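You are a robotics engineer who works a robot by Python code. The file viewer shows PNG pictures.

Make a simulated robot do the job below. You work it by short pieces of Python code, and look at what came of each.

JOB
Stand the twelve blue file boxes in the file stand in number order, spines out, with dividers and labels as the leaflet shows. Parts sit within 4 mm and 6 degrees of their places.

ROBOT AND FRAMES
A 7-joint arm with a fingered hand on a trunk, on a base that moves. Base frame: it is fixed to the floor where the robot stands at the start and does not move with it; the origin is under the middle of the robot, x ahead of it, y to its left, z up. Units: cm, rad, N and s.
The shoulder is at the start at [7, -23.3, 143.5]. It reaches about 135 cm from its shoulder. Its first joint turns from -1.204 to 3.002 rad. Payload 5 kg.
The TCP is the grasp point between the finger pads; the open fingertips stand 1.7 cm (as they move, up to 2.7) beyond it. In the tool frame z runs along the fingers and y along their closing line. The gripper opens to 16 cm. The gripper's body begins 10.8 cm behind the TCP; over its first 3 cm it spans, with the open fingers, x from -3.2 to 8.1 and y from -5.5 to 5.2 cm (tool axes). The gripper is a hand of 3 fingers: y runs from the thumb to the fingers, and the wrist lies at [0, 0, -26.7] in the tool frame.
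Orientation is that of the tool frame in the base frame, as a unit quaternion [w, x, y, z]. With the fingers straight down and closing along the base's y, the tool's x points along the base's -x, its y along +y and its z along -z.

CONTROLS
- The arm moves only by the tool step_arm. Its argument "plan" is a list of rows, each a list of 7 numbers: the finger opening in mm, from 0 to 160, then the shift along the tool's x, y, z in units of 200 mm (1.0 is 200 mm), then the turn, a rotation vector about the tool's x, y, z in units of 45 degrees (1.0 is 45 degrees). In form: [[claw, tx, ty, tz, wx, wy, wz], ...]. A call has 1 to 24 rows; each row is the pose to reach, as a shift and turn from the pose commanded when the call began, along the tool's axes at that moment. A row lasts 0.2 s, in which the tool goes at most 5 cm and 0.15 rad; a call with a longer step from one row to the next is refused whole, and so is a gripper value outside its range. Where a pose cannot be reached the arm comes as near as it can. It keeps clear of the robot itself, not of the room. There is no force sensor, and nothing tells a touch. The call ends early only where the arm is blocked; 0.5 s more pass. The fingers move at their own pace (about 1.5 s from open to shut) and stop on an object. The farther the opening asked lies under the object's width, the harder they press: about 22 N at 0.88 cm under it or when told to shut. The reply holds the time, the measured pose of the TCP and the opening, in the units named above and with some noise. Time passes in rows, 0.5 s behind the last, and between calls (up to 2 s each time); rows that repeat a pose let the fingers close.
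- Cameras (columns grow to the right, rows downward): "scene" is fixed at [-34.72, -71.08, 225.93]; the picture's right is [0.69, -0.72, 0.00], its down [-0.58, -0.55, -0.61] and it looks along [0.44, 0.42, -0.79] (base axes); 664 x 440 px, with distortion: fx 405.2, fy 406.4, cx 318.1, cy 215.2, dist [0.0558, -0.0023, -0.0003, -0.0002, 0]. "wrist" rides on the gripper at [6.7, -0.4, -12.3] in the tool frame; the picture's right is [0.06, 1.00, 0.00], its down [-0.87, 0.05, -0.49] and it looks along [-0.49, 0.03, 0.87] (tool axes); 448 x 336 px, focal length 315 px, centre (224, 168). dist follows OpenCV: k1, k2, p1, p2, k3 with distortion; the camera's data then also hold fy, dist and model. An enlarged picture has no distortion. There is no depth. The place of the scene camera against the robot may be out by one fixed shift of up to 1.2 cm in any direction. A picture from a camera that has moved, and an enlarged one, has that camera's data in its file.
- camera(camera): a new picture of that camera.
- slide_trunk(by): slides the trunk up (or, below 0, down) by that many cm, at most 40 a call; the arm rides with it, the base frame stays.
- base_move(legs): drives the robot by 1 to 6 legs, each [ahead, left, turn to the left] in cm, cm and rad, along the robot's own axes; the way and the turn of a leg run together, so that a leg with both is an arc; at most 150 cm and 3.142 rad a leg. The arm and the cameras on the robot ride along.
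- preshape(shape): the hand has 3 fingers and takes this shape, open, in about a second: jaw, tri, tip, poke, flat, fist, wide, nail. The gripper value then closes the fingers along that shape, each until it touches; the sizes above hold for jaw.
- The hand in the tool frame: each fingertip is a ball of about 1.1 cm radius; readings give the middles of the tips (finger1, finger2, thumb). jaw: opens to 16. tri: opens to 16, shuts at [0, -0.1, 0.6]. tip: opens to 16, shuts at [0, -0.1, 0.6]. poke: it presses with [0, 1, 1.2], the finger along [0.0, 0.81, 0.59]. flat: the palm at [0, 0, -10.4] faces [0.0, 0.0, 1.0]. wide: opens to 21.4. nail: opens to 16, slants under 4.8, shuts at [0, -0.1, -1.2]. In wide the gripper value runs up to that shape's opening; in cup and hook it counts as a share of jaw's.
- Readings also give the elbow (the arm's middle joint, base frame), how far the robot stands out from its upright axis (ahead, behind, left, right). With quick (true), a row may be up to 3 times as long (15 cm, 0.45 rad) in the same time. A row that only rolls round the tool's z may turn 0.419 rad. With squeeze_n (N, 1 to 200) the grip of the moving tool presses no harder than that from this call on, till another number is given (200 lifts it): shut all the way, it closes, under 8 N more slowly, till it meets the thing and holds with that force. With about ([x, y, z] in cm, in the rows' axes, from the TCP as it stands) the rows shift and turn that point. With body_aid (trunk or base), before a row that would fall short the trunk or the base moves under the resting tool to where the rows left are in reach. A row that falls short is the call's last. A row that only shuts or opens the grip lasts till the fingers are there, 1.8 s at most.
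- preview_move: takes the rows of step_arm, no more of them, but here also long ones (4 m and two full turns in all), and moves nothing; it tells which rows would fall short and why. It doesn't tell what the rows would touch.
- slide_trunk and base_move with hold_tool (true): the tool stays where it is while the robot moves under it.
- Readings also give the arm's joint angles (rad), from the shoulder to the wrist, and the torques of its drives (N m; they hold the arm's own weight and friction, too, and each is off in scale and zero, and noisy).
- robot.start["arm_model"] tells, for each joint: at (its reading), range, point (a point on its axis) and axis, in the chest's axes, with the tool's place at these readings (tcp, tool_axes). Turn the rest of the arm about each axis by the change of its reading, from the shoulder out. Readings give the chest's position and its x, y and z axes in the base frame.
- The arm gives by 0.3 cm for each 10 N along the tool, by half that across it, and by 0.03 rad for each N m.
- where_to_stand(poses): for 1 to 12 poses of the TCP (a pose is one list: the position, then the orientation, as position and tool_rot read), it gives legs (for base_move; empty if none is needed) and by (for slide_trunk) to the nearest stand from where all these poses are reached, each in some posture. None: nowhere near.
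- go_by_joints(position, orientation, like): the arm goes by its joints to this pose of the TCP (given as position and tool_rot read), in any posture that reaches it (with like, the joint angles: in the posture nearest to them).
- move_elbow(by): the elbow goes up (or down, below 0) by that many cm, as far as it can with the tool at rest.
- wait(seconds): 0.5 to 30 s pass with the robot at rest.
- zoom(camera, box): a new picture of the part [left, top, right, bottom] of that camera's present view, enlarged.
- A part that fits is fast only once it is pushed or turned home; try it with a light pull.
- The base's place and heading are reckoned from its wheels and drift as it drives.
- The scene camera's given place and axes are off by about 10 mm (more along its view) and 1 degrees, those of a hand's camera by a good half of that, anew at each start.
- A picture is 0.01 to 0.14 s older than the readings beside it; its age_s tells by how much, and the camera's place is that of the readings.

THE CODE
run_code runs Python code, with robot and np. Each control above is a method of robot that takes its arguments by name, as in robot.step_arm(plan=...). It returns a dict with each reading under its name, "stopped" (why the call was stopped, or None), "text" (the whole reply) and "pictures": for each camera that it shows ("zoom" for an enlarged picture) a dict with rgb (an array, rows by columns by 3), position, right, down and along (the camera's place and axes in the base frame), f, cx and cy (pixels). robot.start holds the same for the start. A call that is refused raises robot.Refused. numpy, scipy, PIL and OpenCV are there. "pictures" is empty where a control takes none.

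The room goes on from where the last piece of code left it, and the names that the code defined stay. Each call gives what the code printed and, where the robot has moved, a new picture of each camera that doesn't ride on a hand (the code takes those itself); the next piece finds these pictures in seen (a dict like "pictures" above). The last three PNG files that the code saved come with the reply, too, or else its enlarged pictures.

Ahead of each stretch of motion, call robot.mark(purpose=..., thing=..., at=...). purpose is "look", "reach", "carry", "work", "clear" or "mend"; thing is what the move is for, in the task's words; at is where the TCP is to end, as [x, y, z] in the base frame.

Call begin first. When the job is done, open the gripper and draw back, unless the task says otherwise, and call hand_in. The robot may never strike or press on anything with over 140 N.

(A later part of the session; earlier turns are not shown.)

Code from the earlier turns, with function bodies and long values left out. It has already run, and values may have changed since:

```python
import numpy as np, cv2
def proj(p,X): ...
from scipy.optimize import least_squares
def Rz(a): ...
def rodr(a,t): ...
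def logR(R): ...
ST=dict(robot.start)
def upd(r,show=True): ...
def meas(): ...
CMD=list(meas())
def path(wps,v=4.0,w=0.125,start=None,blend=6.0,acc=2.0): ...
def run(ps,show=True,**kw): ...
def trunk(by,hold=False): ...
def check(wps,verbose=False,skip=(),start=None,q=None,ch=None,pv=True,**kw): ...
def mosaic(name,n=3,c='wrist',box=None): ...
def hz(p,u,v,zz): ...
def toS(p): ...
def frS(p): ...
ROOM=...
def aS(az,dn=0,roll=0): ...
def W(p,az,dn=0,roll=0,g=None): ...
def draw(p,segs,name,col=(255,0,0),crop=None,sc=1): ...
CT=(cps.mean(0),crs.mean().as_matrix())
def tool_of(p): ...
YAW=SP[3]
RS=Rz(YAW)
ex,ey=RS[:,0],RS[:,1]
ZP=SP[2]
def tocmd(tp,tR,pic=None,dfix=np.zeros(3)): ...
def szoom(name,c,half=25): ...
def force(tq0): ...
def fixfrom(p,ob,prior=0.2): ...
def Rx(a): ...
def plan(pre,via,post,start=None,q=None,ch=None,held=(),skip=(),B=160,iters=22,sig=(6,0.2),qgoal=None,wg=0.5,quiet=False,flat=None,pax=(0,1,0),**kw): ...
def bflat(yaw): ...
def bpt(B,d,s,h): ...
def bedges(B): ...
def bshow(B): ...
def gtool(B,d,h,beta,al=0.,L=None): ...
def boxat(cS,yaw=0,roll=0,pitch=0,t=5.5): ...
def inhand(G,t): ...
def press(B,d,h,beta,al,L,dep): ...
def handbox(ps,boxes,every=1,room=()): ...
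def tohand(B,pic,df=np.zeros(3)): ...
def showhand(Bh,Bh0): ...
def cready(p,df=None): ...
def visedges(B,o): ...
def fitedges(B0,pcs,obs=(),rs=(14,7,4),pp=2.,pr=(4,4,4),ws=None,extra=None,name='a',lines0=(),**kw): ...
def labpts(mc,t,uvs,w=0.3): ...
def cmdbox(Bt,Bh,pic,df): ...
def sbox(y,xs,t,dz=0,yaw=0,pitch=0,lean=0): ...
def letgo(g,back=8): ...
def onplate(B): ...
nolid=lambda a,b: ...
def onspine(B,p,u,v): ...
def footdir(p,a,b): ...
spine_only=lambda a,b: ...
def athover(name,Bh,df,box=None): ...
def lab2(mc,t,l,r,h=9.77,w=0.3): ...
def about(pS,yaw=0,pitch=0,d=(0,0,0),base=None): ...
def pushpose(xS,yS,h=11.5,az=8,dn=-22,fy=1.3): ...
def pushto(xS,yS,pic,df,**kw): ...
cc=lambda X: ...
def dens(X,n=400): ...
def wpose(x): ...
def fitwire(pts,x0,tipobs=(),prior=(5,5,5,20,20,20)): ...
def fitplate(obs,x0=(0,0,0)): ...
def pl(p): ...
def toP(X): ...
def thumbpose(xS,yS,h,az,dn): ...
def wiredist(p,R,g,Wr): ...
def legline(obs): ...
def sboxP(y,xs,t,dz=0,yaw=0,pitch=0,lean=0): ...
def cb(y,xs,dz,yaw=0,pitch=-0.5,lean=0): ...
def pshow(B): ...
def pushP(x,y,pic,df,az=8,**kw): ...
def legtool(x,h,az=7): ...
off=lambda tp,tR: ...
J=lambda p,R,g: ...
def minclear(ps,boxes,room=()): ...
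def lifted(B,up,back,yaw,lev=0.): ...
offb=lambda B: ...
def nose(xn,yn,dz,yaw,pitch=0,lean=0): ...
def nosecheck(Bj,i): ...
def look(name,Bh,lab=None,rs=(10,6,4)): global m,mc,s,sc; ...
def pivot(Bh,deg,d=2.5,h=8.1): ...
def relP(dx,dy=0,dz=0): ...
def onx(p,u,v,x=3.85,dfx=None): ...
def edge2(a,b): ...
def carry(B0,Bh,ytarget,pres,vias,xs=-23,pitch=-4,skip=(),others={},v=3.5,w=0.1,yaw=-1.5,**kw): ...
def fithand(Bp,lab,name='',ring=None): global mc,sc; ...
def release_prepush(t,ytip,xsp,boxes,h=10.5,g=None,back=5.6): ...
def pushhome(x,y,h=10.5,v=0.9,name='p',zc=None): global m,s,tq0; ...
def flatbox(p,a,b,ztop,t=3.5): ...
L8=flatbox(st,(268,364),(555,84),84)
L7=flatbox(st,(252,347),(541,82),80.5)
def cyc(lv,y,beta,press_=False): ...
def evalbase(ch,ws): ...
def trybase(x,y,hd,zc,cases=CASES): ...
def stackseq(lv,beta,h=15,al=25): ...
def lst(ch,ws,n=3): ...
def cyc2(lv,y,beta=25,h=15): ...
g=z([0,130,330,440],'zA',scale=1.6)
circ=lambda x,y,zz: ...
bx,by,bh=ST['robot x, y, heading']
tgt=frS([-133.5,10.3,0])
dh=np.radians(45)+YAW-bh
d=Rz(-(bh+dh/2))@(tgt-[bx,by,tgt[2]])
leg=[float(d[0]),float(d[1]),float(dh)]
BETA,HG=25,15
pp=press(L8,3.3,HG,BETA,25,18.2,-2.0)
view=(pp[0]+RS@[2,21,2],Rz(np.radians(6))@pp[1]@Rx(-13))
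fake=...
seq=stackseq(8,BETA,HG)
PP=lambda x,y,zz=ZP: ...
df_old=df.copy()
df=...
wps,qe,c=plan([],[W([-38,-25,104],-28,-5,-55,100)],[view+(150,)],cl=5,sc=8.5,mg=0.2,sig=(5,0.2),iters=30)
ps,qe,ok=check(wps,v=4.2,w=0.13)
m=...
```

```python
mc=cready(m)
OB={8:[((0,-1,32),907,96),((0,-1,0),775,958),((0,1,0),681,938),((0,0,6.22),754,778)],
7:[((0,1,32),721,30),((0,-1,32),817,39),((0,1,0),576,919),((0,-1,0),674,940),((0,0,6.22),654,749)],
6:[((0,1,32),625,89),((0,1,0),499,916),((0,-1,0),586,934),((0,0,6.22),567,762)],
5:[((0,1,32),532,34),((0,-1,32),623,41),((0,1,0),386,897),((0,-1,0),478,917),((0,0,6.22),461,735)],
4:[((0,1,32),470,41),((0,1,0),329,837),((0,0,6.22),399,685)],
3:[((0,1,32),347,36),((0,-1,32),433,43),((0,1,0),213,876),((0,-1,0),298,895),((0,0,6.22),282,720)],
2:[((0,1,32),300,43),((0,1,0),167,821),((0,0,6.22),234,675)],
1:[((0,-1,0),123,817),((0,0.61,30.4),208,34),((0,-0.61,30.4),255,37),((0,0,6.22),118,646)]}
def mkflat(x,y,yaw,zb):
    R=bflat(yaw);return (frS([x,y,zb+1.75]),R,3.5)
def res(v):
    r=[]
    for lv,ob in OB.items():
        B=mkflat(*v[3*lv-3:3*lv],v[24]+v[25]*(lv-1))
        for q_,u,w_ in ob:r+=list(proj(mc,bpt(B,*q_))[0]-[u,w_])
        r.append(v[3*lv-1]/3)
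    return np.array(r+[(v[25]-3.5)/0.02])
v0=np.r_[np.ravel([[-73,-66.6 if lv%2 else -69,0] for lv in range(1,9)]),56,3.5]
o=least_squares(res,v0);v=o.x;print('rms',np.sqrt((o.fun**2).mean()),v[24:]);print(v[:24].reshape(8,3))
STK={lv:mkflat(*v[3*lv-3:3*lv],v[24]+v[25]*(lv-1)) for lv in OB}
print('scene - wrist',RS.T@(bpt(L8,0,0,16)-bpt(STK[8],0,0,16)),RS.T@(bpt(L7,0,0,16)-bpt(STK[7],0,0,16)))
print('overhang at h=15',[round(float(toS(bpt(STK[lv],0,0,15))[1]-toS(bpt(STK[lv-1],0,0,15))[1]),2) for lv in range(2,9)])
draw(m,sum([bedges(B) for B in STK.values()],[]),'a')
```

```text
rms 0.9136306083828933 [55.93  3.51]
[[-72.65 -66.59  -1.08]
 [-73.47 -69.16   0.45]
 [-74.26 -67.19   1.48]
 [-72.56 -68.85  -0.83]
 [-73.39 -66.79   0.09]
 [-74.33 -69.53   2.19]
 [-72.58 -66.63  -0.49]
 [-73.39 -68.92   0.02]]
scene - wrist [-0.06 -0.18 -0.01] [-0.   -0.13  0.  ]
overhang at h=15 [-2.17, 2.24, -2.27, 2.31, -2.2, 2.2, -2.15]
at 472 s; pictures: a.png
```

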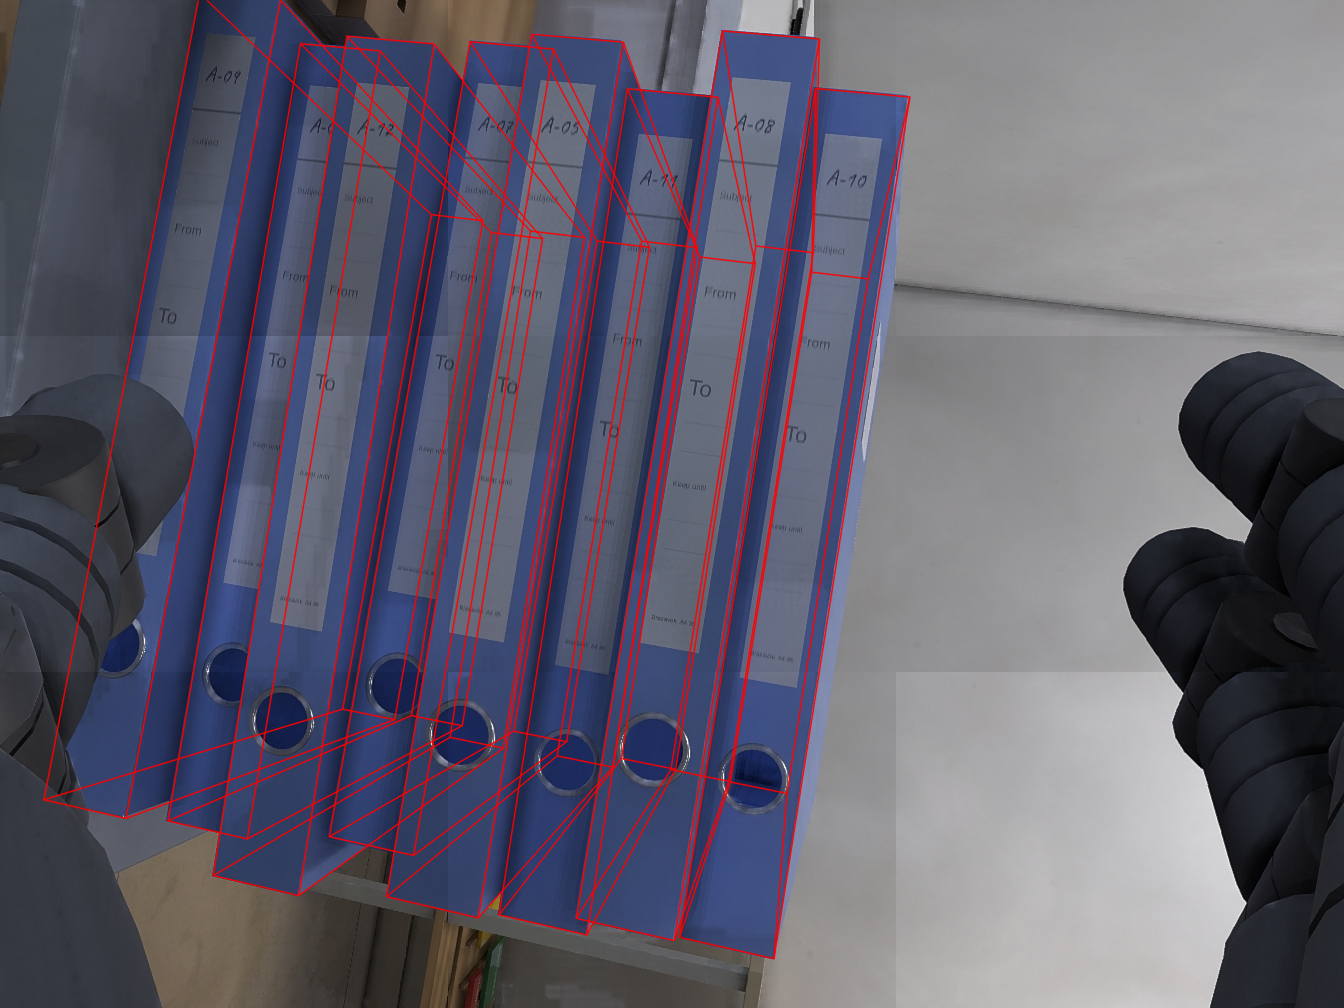

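```python
import inspect
m=mosaic('k8');s=szoom('zS',frS([-55,-72,72]),60)
for k in STK:bshow(STK[k])
```

```text
  flat: spine corner (cover) [-73.39 -68.92  84.01] open corner [-73.38 -92.57  84.01] centre [-57.39 -80.74  82.26] yaw 0.0 rise d/h 0.0 0.0
  flat: spine corner (cover) [-72.58 -66.63  80.5 ] open corner [-72.78 -90.28  80.5 ] centre [-56.68 -78.6   78.75] yaw -0.5 rise d/h 0.0 0.0
  flat: spine corner (cover) [-74.33 -69.53  76.99] open corner [-73.43 -93.17  76.99] centre [-57.89 -80.74  75.24] yaw 2.2 rise d/h 0.0 0.0
  flat: spine corner (cover) [-73.39 -66.79  73.47] open corner [-73.36 -90.44  73.47] centre [-57.38 -78.59  71.72] yaw 0.1 rise d/h 0.0 0.0
  flat: spine corner (cover) [-72.56 -68.85  69.96] open corner [-72.9  -92.5   69.96] centre [-56.73 -80.91  68.21] yaw -0.8 rise d/h 0.0 0.0
  flat: spine corner (cover) [-74.26 -67.19  66.45] open corner [-73.65 -90.83  66.45] centre [-57.96 -78.6   64.7 ] yaw 1.5 rise d/h 0.0 0.0
  flat: spine corner (cover) [-73.47 -69.16  62.94] open corner [-73.28 -92.81  62.94] centre [-57.38 -80.86  61.19] yaw 0.4 rise d/h 0.0 0.0
  flat: spine corner (cover) [-72.65 -66.59  59.43] open corner [-73.09 -90.24  59.43] centre [-56.87 -78.72  57.68] yaw -1.1 rise d/h 0.0 0.0
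at 472 s; pictures: k8.png, zS.png
```

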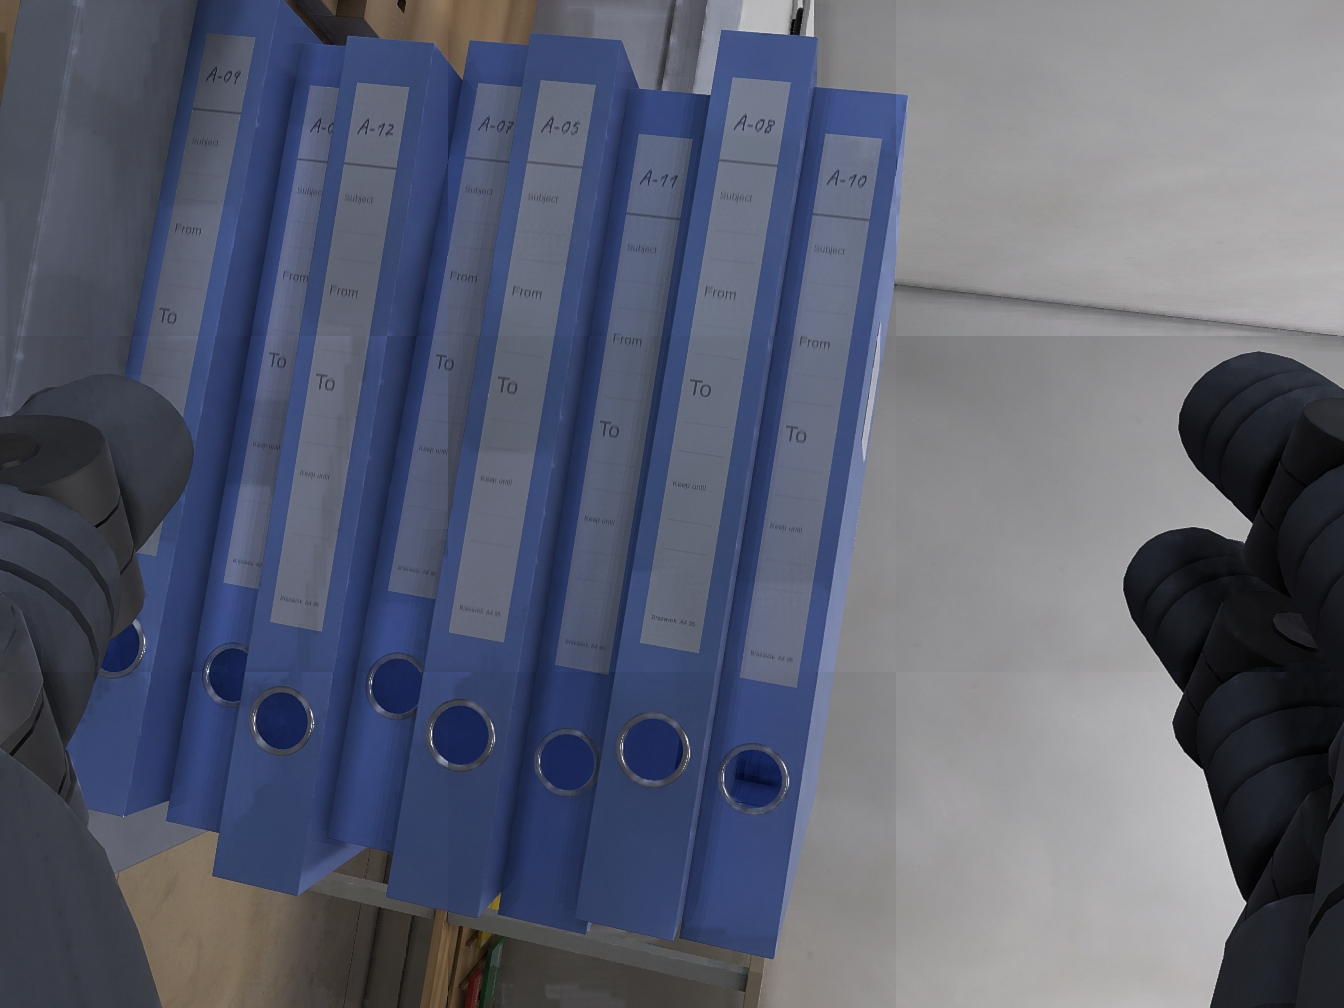

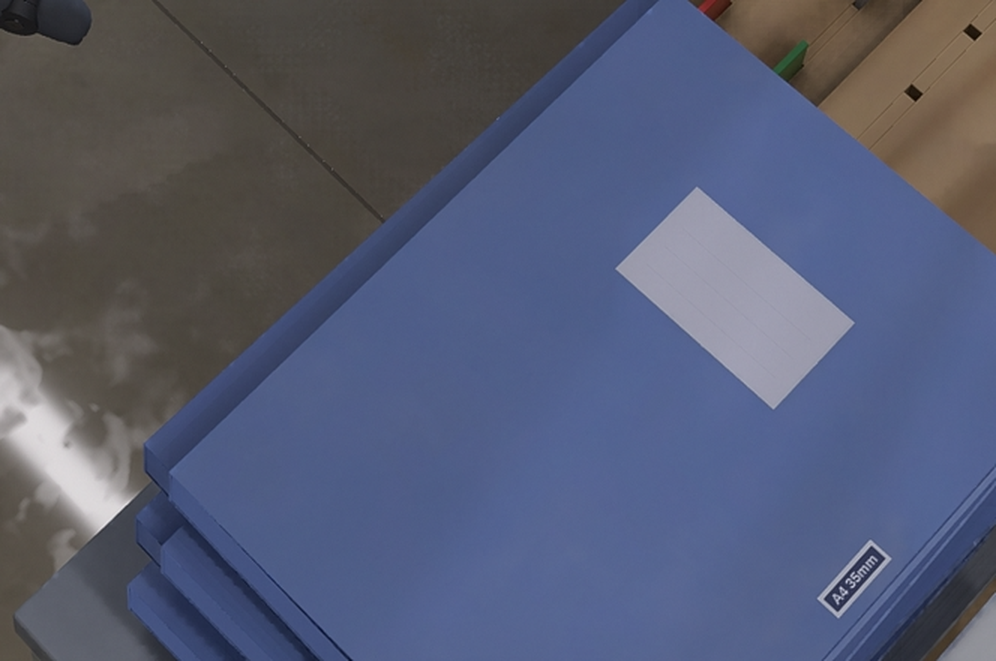

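```python
B0=STK[8];Z3=np.zeros(3)
w1=tocmd(*press(B0,3.3,15,25,25,18.2,-2),m)+(160,);w2=tocmd(*press(B0,3.3,15,25,25,18.2,-0.3),m)+(160,)
ps,qe,ok=check([w1,w2],v=3,w=0.1,blend=1.5,skip=('stack','stool'),verbose=True)
dd=CMD[0]-tool_of(m)[0];print(dd)
handbox([(p-dd,R,g) for p,R,g in ps],{k:STK[k] for k in(8,7,5,3)},every=2)
print(ST['fingertips'])
```

```text
0 [ 17. -20.  81.] [-0.28  0.2   0.94  2.19  1.23 -0.81 -0.42] e 0.00 self 8.8 elb [-33.  12.  62.] clr 45 green 0
3 [ 15. -28.  80.] [-0.33  0.25  1.07  2.11  1.15 -0.97 -0.33] e 0.00 self 10.0 elb [-33.   8.  64.] clr 47 green 0
6 [ 14. -36.  80.] [-0.38  0.3   1.22  2.    0.96 -1.11 -0.17] e 0.00 self 11.1 elb [-34.   4.  66.] clr 42 desk 14
9 [ 13. -40.  78.] [-0.35  0.3   1.31  1.94  0.81 -1.12 -0.08] e 0.00 self 11.1 elb [-33.   5.  65.] clr 38 desk 14
9 [ 13. -40.  78.] [-0.35  0.3   1.31  1.94  0.81 -1.12 -0.08] e 0.00 self 11.1 elb [-33.   5.  65.] clr 38 desk 14
rows 10 min self 8.8 margin 0.24 err 0.000 clr 38 desk 14 qend [-0.35  0.3   1.31  1.94  0.81 -1.12 -0.08]
every row is in reach
[-0.16  0.3   0.14]
0 [-58.2 -48.4  80.9] g 150 8 17.3(8) 7 16.7(8) 5 18.4(16) 3 19.3(16) zmin 71.3
2 [-58.7 -53.2  80.5] g 153 8 12.2(8) 7 12.1(8) 5 14.1(16) 3 15.1(16) zmin 70.8
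4 [-59.3 -58.8  80. ] g 155 8 6.5(8) 7 7.6(8) 5 9.0(16) 3 10.2(16) zmin 70.3
6 [-59.9 -64.5  79.5] g 158 8 2.5(8) 7 5.9(10) 5 3.9(16) 3 5.7(16) zmin 69.8
8 [-60.2 -68.2  78.1] g 160 8 0.9(11) 7 4.2(12) 5 0.5(16) 3 2.5(16) zmin 68.5
9 [-60.2 -68.2  77.4] g 160 8 0.2(11) 7 3.5(12) 5 0.8(16) 3 1.9(16) zmin 67.8
[[1.56, 8.55, 0.57], [-1.43, 8.55, 0.58], [-0.01, -8.61, 0.54]]
at 472 s; pictures: scene
```

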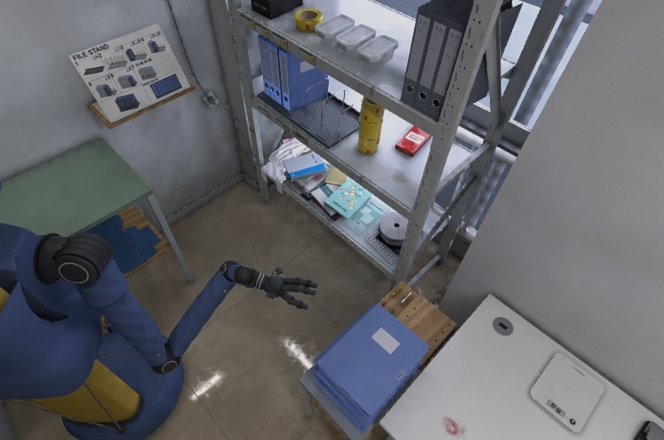

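```python
AL=28
w1=tocmd(*press(B0,3.3,15,25,AL,18.2,-2),m)+(160,);w2=tocmd(*press(B0,3.3,15,25,AL,18.2,-0.3),m)+(160,)
ps,qe,ok=check([w1,w2],v=3,w=0.1,blend=1.5,skip=('stack','stool'))
c=minclear([(p-dd,R,g) for p,R,g in ps],{k:STK[k] for k in(7,5,3)})
robot.mark(purpose='reach',thing='file box A-10',at=list(map(float,w2[0])))
if ok and c>1:
    run(ps);m=mosaic('a');tq0=np.array(ST['joint torques']);pT,RT_=tool_of(m)
    for f in ST['fingertips']:print(toS(pT+RT_@f),B0[1].T@(pT+RT_@f-B0[0]))
    draw(m,bedges(STK[8])+bedges(STK[7]),'a')
```

```text
rows 10 min self 8.8 margin 0.24 err 0.000 clr 38 desk 14 qend [-0.31  0.31  1.33  1.94  0.86 -1.18 -0.19]
every row is in reach
{7: (3.8, 9, 12), 5: (1.3, 8, 16), 3: (2.7, 9, 16)}
t 474.6 pos [ 12.89 -39.64  77.88] err [-0.07 -0.3   0.08] [-0.06 -0.17  0.01] open 15.71 elbow [-30.82, 5.29, 65.03] q [-0.32  0.31  1.35  1.96  0.84 -1.18 -0.18]
[-57.18 -71.44  85.49] [ 2.52 -3.23 16.21]
[-59.91 -72.75  85.59] [ 3.84 -3.33 13.47]
[-62.23 -64.17  69.6 ] [-4.75 12.66 11.16]
at 475 s; pictures: scene, a.png
```

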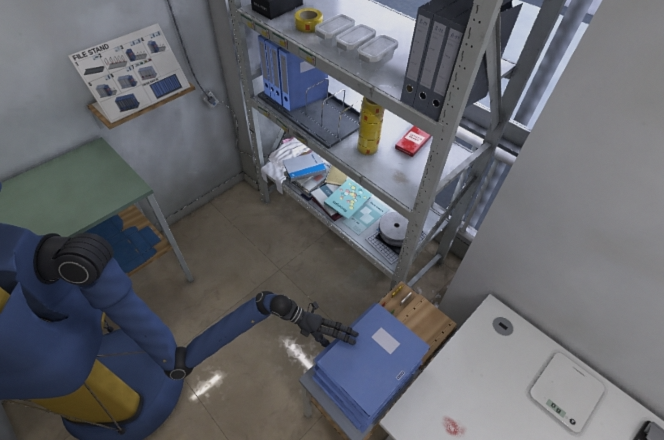

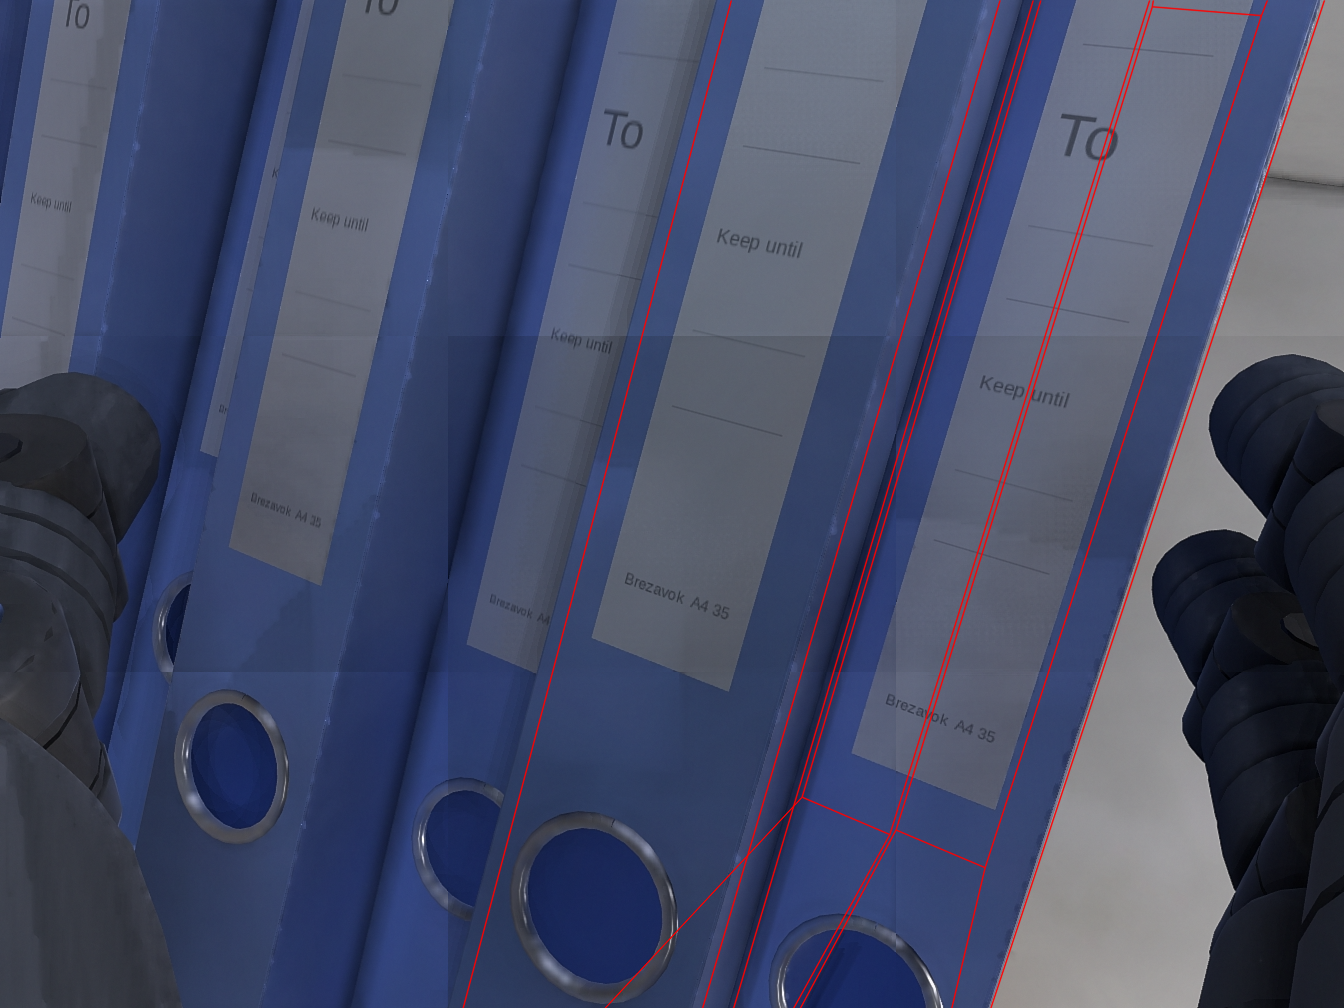

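```python
robot.mark(purpose='work',thing='file box A-10',at=list(map(float,CMD[0]+ey*5.5-[0,0,1.2])))
run(path([(CMD[0]-[0,0,1.2],CMD[1])],v=0.8));F=force(tq0);print(F,ST['fingertips'])
if 4<abs(F[2])<16:
    run(path([(CMD[0]+ey*5.5,CMD[1])],v=1.2));print(force(tq0),ST['fingertips'])
    m=mosaic('a');s=szoom('zS',frS([-55,-72,78]),60)
    Bn=(B0[0]+ey*5.4,B0[1],3.5);draw(m,[e for e in bedges(Bn)]+bedges(STK[7]),'a')
```

```text
t 475.8 pos [ 13.05 -39.73  76.9 ] err [ 0.09 -0.39  0.3 ] [-0.48 -0.18  0.11] open 15.88 elbow [-30.88, 6.99, 64.64] q [-0.3   0.29  1.35  1.95  0.81 -1.15 -0.16]
[ 1.08  0.63 -4.32] [[1.46, 9.27, 0.44], [-1.6, 9.29, 0.52], [0.03, -9.16, 0.36]]
t 477.5 pos [ 13.62 -34.28  77.03] err [ 0.18 -0.42  0.43] [-0.51 -0.57 -0.07] open 15.74 elbow [-32.71, 4.3, 65.83] q [-0.36  0.31  1.19  2.01  1.13 -1.18 -0.3 ]
[ 0.1   2.79 -8.05] [[1.49, 9.04, 0.63], [-1.51, 9.11, 0.62], [0.03, -9.16, 0.36]]
at 478 s; pictures: scene, zS.png, a.png
```

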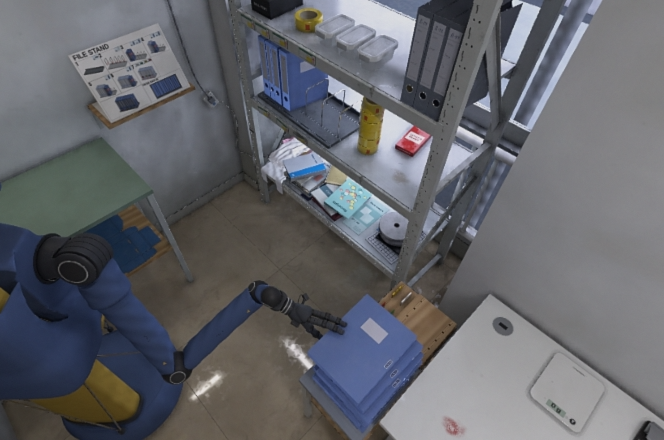

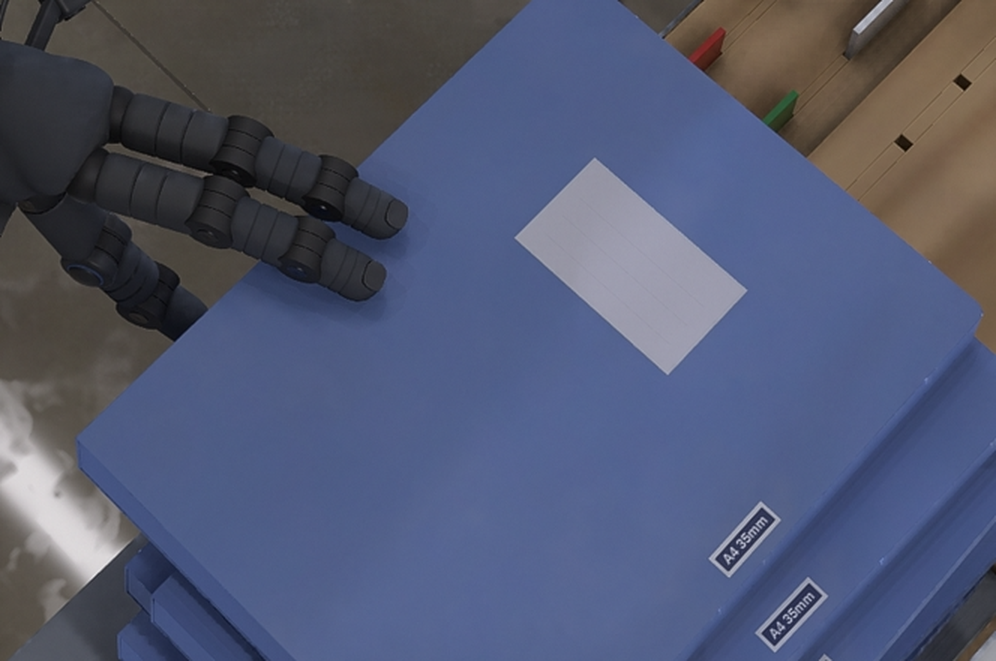

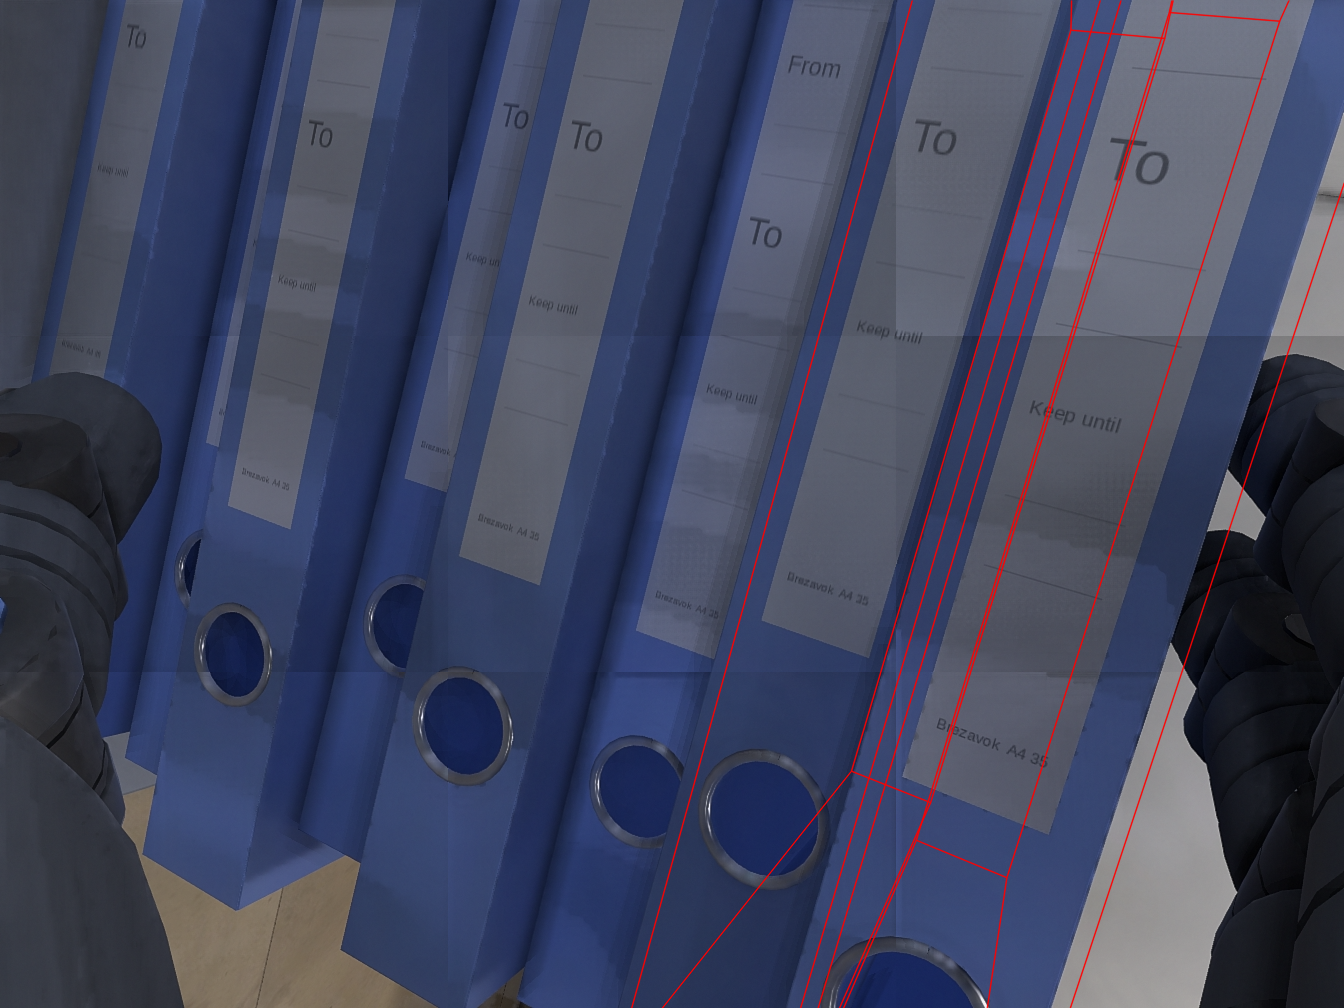

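```python
mc=cready(m);sc=cready(s,-RS@np.array([0,-0.15,0]))
B1=fitedges(Bn,[mc,sc],lab2(mc,3.5,(903,777),(1049,834),w=0.5),rs=(20,8,4),name='ab')
```

```text
edges 79 within 2px 72 pts [-0.  -0.3  0.3 -0.2] sd [0.02 0.06 0.04] [0.57 0.18 0.19]
  flat: spine corner (cover) [-73.44 -63.81  83.85] open corner [-73.08 -87.46  84.27] centre [-57.27 -75.43  82.21] yaw 0.9 rise d/h 1.0 -0.4
at 478 s; pictures: a.png, b.png
```

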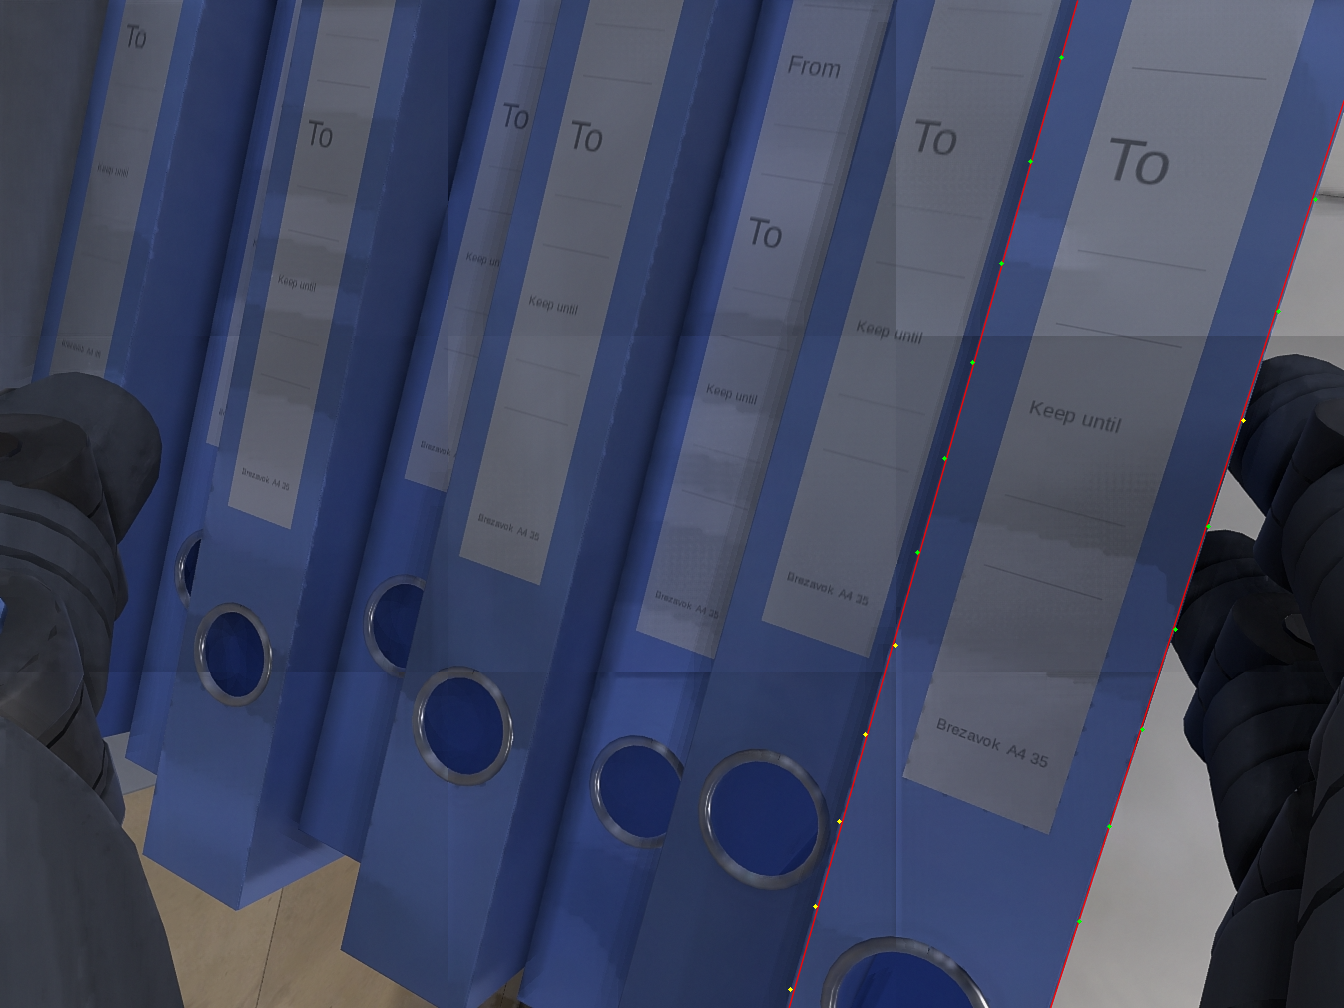

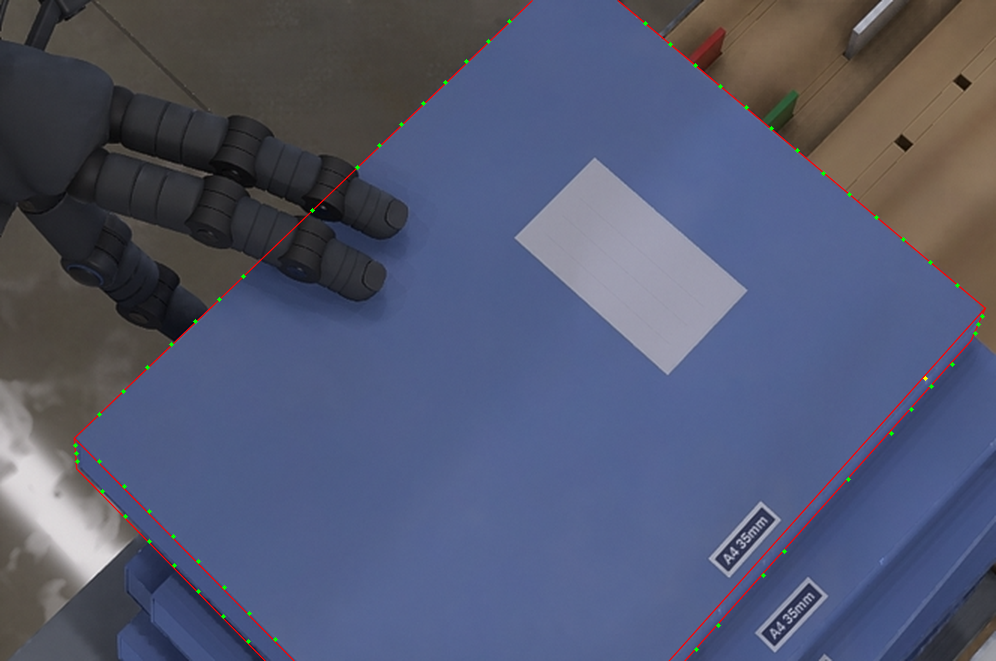

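```python
B1=mkflat(*toS(B1[0])[:2],0.9,80.5);bshow(B1)
G=(1.8,15,25);gp,gR=gtool(B1,*G)
dd=RS@np.array([0.05,0.33,-0.08]);dR=np.eye(3)
def cS(p,R):return p+dd,R
print(RS.T@(CMD[0]-tool_of(m)[0]),np.degrees(logR(CMD[1]@tool_of(m)[1].T)))
wps=[(CMD[0]+[0,0,1.9]+ey*0.3,CMD[1],150),cS(gp+ey*1.5,gR)+(70,),cS(gp,gR)+(62,)]
ps,qe,ok=check(wps,v=1.6,w=0.08,blend=0.8,skip=('stack','stool'))
handbox([(p-dd,R,g) for p,R,g in ps],{8:B1,7:STK[7],5:STK[5]})
```

```text
flat: spine corner (cover) [-73.45 -63.84  84.  ] open corner [-73.08 -87.49  84.  ] centre [-57.26 -75.42  82.25] yaw 0.9 rise d/h 0.0 0.0
[-0.18  0.23 -0.33] [0.45 0.54 0.03]
rows 11 min self 10.1 margin 0.25 err 0.000 clr 42 desk 14 qend [-0.46  0.26  1.1   1.93  0.96 -0.63  0.03]
every row is in reach
0 [-60.7 -62.4  77. ] g 158 8 -0.4(0) 7 3.1(8) 5 6.8(16) zmin 67.7
1 [-60.6 -62.2  78. ] g 153 8 0.4(0) 7 3.9(8) 5 6.8(16) zmin 68.9
2 [-60.5 -62.2  78.9] g 142 8 1.0(0) 7 4.5(8) 5 6.2(16) zmin 70.2
3 [-60.2 -62.4  79.5] g 130 8 1.3(0) 7 4.8(8) 5 5.3(16) zmin 71.1
4 [-59.9 -62.6  80.1] g 118 8 1.5(0) 7 5.1(8) 5 4.4(16) zmin 72.1
5 [-59.6 -62.8  80.6] g 106 8 1.6(0) 7 4.4(16) 5 3.7(16) zmin 72.7
6 [-59.2 -63.   81.2] g 93 8 1.7(0) 7 3.2(16) 5 3.4(16) zmin 73.4
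7 [-58.9 -63.2  81.7] g 81 8 1.8(8) 7 2.3(16) 5 3.5(16) zmin 73.8
8 [-58.7 -63.7  82.2] g 69 8 1.7(0) 7 1.6(16) 5 3.8(16) zmin 74.1
9 [-58.7 -64.6  82.2] g 64 8 1.5(0) 7 0.6(16) 5 3.5(18) zmin 74.2
10 [-58.7 -64.9  82.2] g 62 8 1.4(0) 7 0.3(16) 5 3.2(18) zmin 74.3
at 478 s; pictures: scene
```

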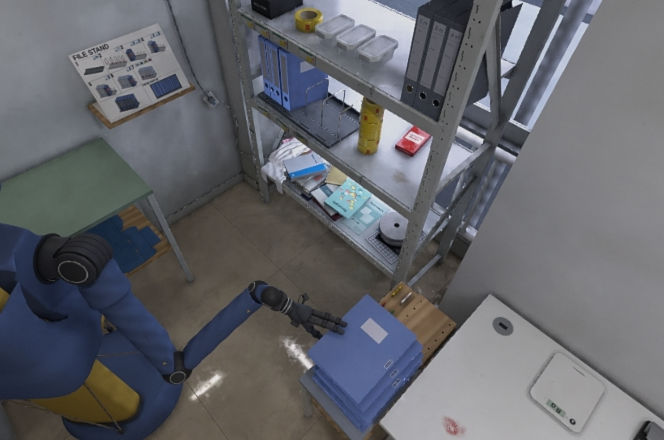

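```python
dd=RS@np.array([-0.1,0.3,0.05])
wps=[(CMD[0]+[0,0,1.9]+ey*0.3,CMD[1],150),cS(gp+ey*1.5,gR)+(70,),cS(gp,gR)+(62,)]
ps,qe,ok=check(wps,v=1.6,w=0.08,blend=0.8,skip=('stack','stool'))
robot.mark(purpose='reach',thing='file box A-10',at=list(map(float,wps[-1][0])))
def tipsin(B):
    pT,RT_=tool_of(m)
    print('cmd-tool',(RS.T@(CMD[0]-pT)).round(2),np.degrees(logR(CMD[1]@RT_.T)).round(2))
    for f in ST['fingertips']:print('  tip S',toS(pT+RT_@f),'in box (d,left,h)',B[1].T@(pT+RT_@f-B[0]))
if ok:
    run(ps);m=mosaic('a');tipsin(B1);draw(m,bedges(B1)+bedges(STK[7]),'a')
```

```text
rows 11 min self 10.1 margin 0.25 err 0.000 clr 42 desk 14 qend [-0.46  0.26  1.1   1.93  0.96 -0.63  0.03]
every row is in reach
t 480.2 pos [ 15.28 -36.87  82.48] err [ 0.22 -0.33  0.18] [ 0.33 -0.02  0.15] open 6.7 elbow [-37.71, 3.89, 66.58] q [-0.45  0.26  1.12  1.95  0.95 -0.64  0.02]
cmd-tool [-0.27  0.14  0.09] [-0.36 -0.05 -0.11]
  tip S [-56.87 -64.62  86.23] in box (d,left,h) [ 1.04 -3.98 16.57]
  tip S [-59.57 -66.01  86.19] in box (d,left,h) [ 2.38 -3.94 13.84]
  tip S [-58.24 -65.18  77.31] in box (d,left,h) [ 1.57  4.94 15.19]
at 481 s; pictures: scene, a.png
```

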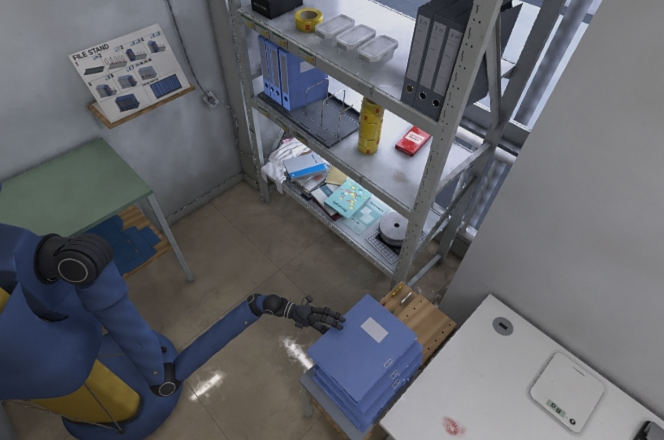

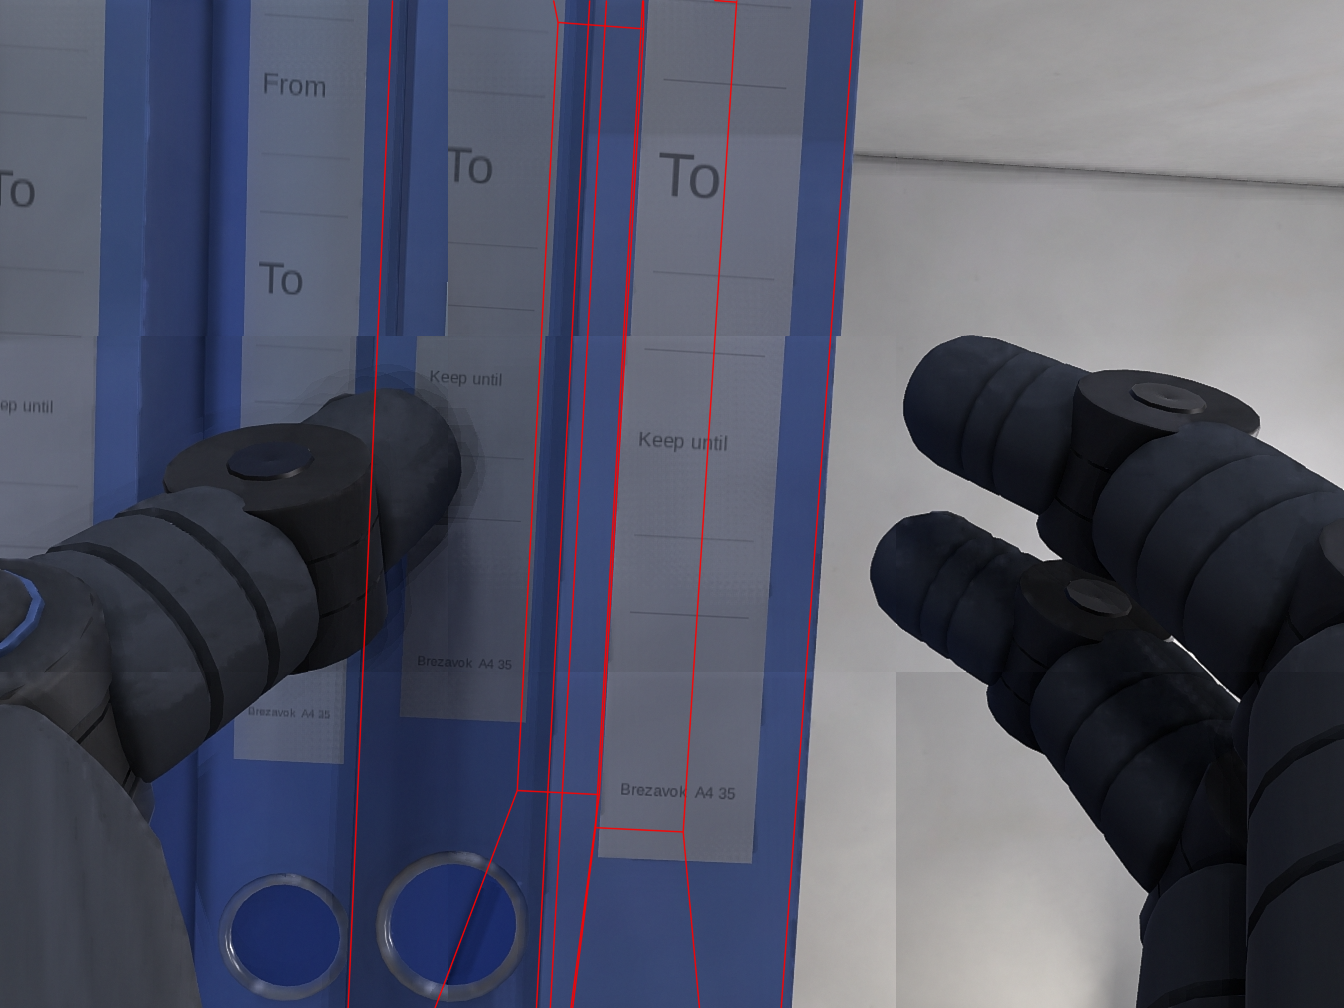

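```python
p=CMD[0]-ey*0.15
run([(p,CMD[1],62.),(p,CMD[1],0.)]);m=mosaic('a');tipsin(B1);print(ST['opening'])
Bh=tohand(B1,m);showhand(Bh,inhand(G,3.5))
def liftS(B,up,fwd=0,roll=0,yaw=0):
    c=bpt(B,2,0,15);R=Rz(np.radians(yaw))@rodr(ex,np.radians(roll))@B[1];return (c+RS@[0,fwd,up]-R@[2,0,15],R,B[2])
ROOM['stack']=([-74.5,-94,0],[-40.4,-66.2,80.6])
for r in(0,-10):bshow(liftS(B1,4,1,r))
via=boxat([-37,-42,0.45*82+59],-38,50,t=3.5);bshow(via)
```

```text
t 486.3 pos [ 15.15 -37.06  82.28] err [ 0.11 -0.37 -0.02] [0.56 0.1  0.05] open 4.96 elbow [-37.89, 3.68, 66.5] q [-0.46  0.26  1.12  1.95  0.94 -0.64  0.02]
cmd-tool [-0.17  0.33 -0.1 ] [-0.41 -0.07 -0.12]
  tip S [-56.89 -64.92  84.7 ] in box (d,left,h) [ 1.34 -2.45 16.54]
  tip S [-59.66 -66.29  84.74] in box (d,left,h) [ 2.66 -2.49 13.75]
  tip S [-58.42 -65.51  77.64] in box (d,left,h) [ 1.9   4.61 15.  ]
4.96
  in hand: turn about box axes (d,left,up) [ 0.1   0.12 -0.41] TCP in box [ 1.48 -0.15 14.83]
  flat: spine corner (cover) [-73.45 -62.84  88.  ] open corner [-73.08 -86.49  88.  ] centre [-57.26 -74.42  86.25] yaw 0.9 rise d/h 0.0 0.0
  flat: spine corner (cover) [-73.45 -62.57  87.67] open corner [-73.08 -85.85  91.77] centre [-57.26 -74.27  87.95] yaw 0.9 rise d/h 9.9 -0.2
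  flat: spine corner (cover) [-54.56 -45.26  86.96] open corner [-35.92 -59.83  86.96] centre [-37.  -42.   95.9] yaw 52.0 rise d/h 0.0 36.8
at 490 s; pictures: scene, a.png
```

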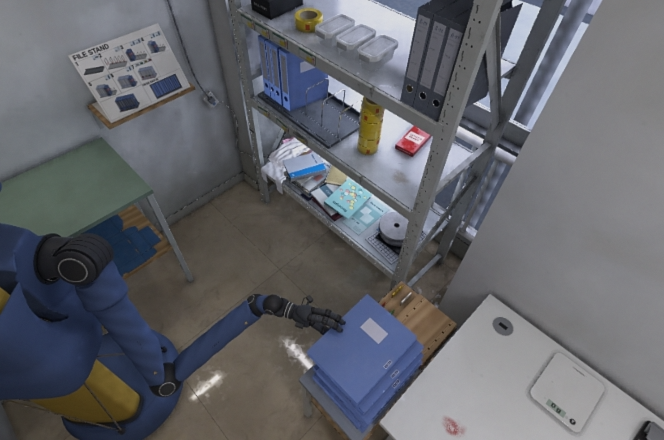

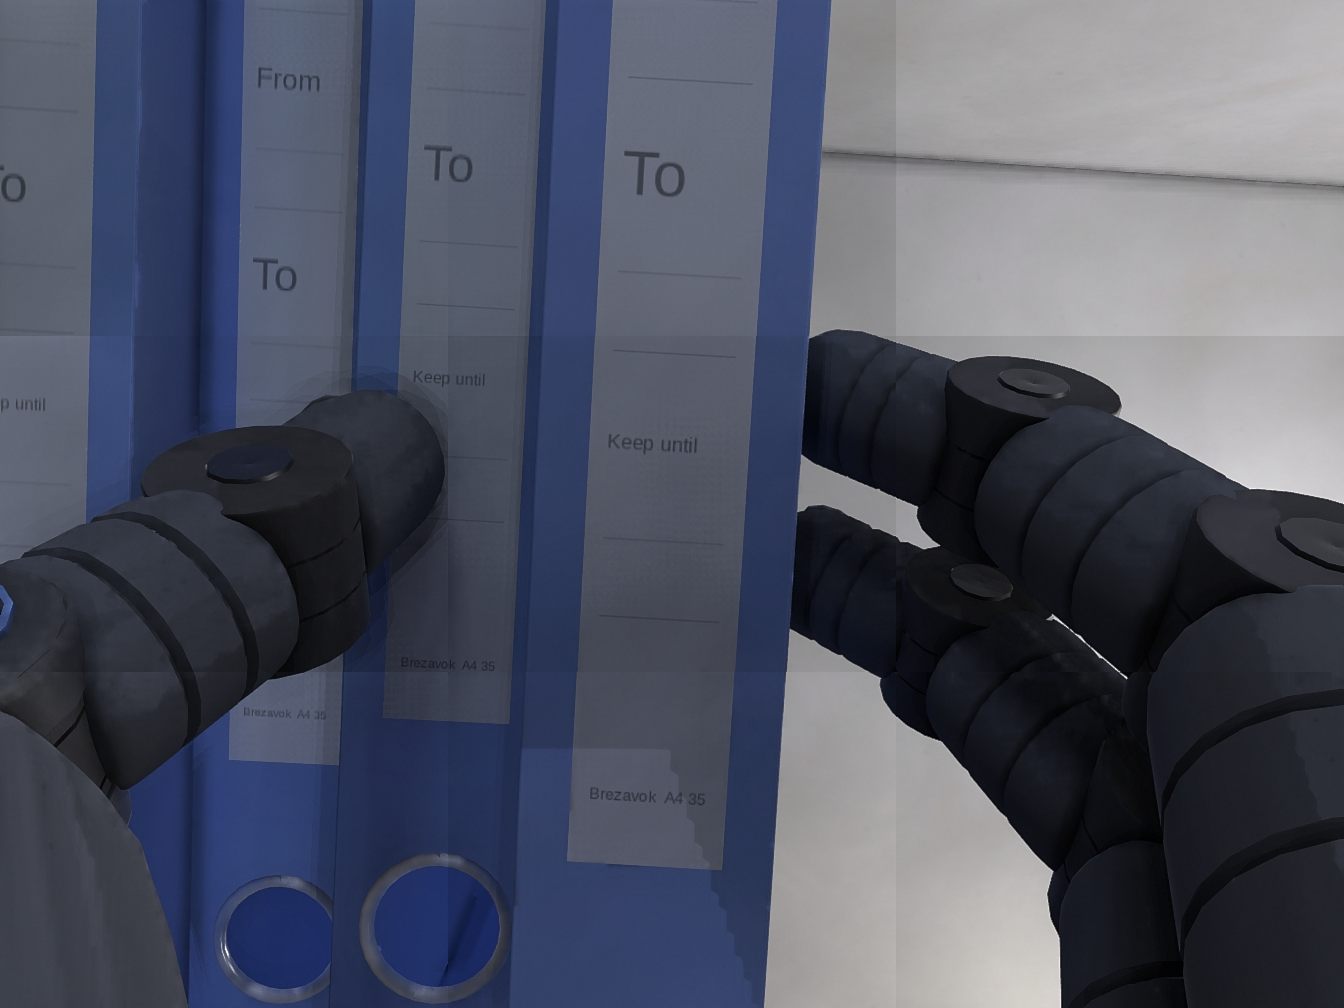

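```python
robot.mark(purpose='reach',thing='file box A-10',at=list(map(float,CMD[0]+ey*0.5)))
p=CMD[0]+ey*0.5
run([(p,CMD[1],0.),(p,CMD[1],0.)]);m=mosaic('a');tipsin(B1);print(ST['opening']);s=szoom('zS',frS([-55,-72,78]),60)
```

```text
t 491.5 pos [ 15.25 -36.56  82.4 ] err [ 0.16 -0.37  0.1 ] [0.4  0.07 0.05] open 4.93 elbow [-37.81, 3.43, 66.5] q [-0.46  0.25  1.11  1.96  0.96 -0.64  0.02]
cmd-tool [-0.03  0.43 -0.11] [-0.41 -0.07 -0.02]
  tip S [-57.03 -64.53  84.71] in box (d,left,h) [ 0.94 -2.46 16.4 ]
  tip S [-59.86 -65.85  84.8 ] in box (d,left,h) [ 2.22 -2.55 13.56]
  tip S [-58.56 -65.12  77.65] in box (d,left,h) [ 1.51  4.6  14.87]
4.93
at 498 s; pictures: scene, a.png, zS.png
```

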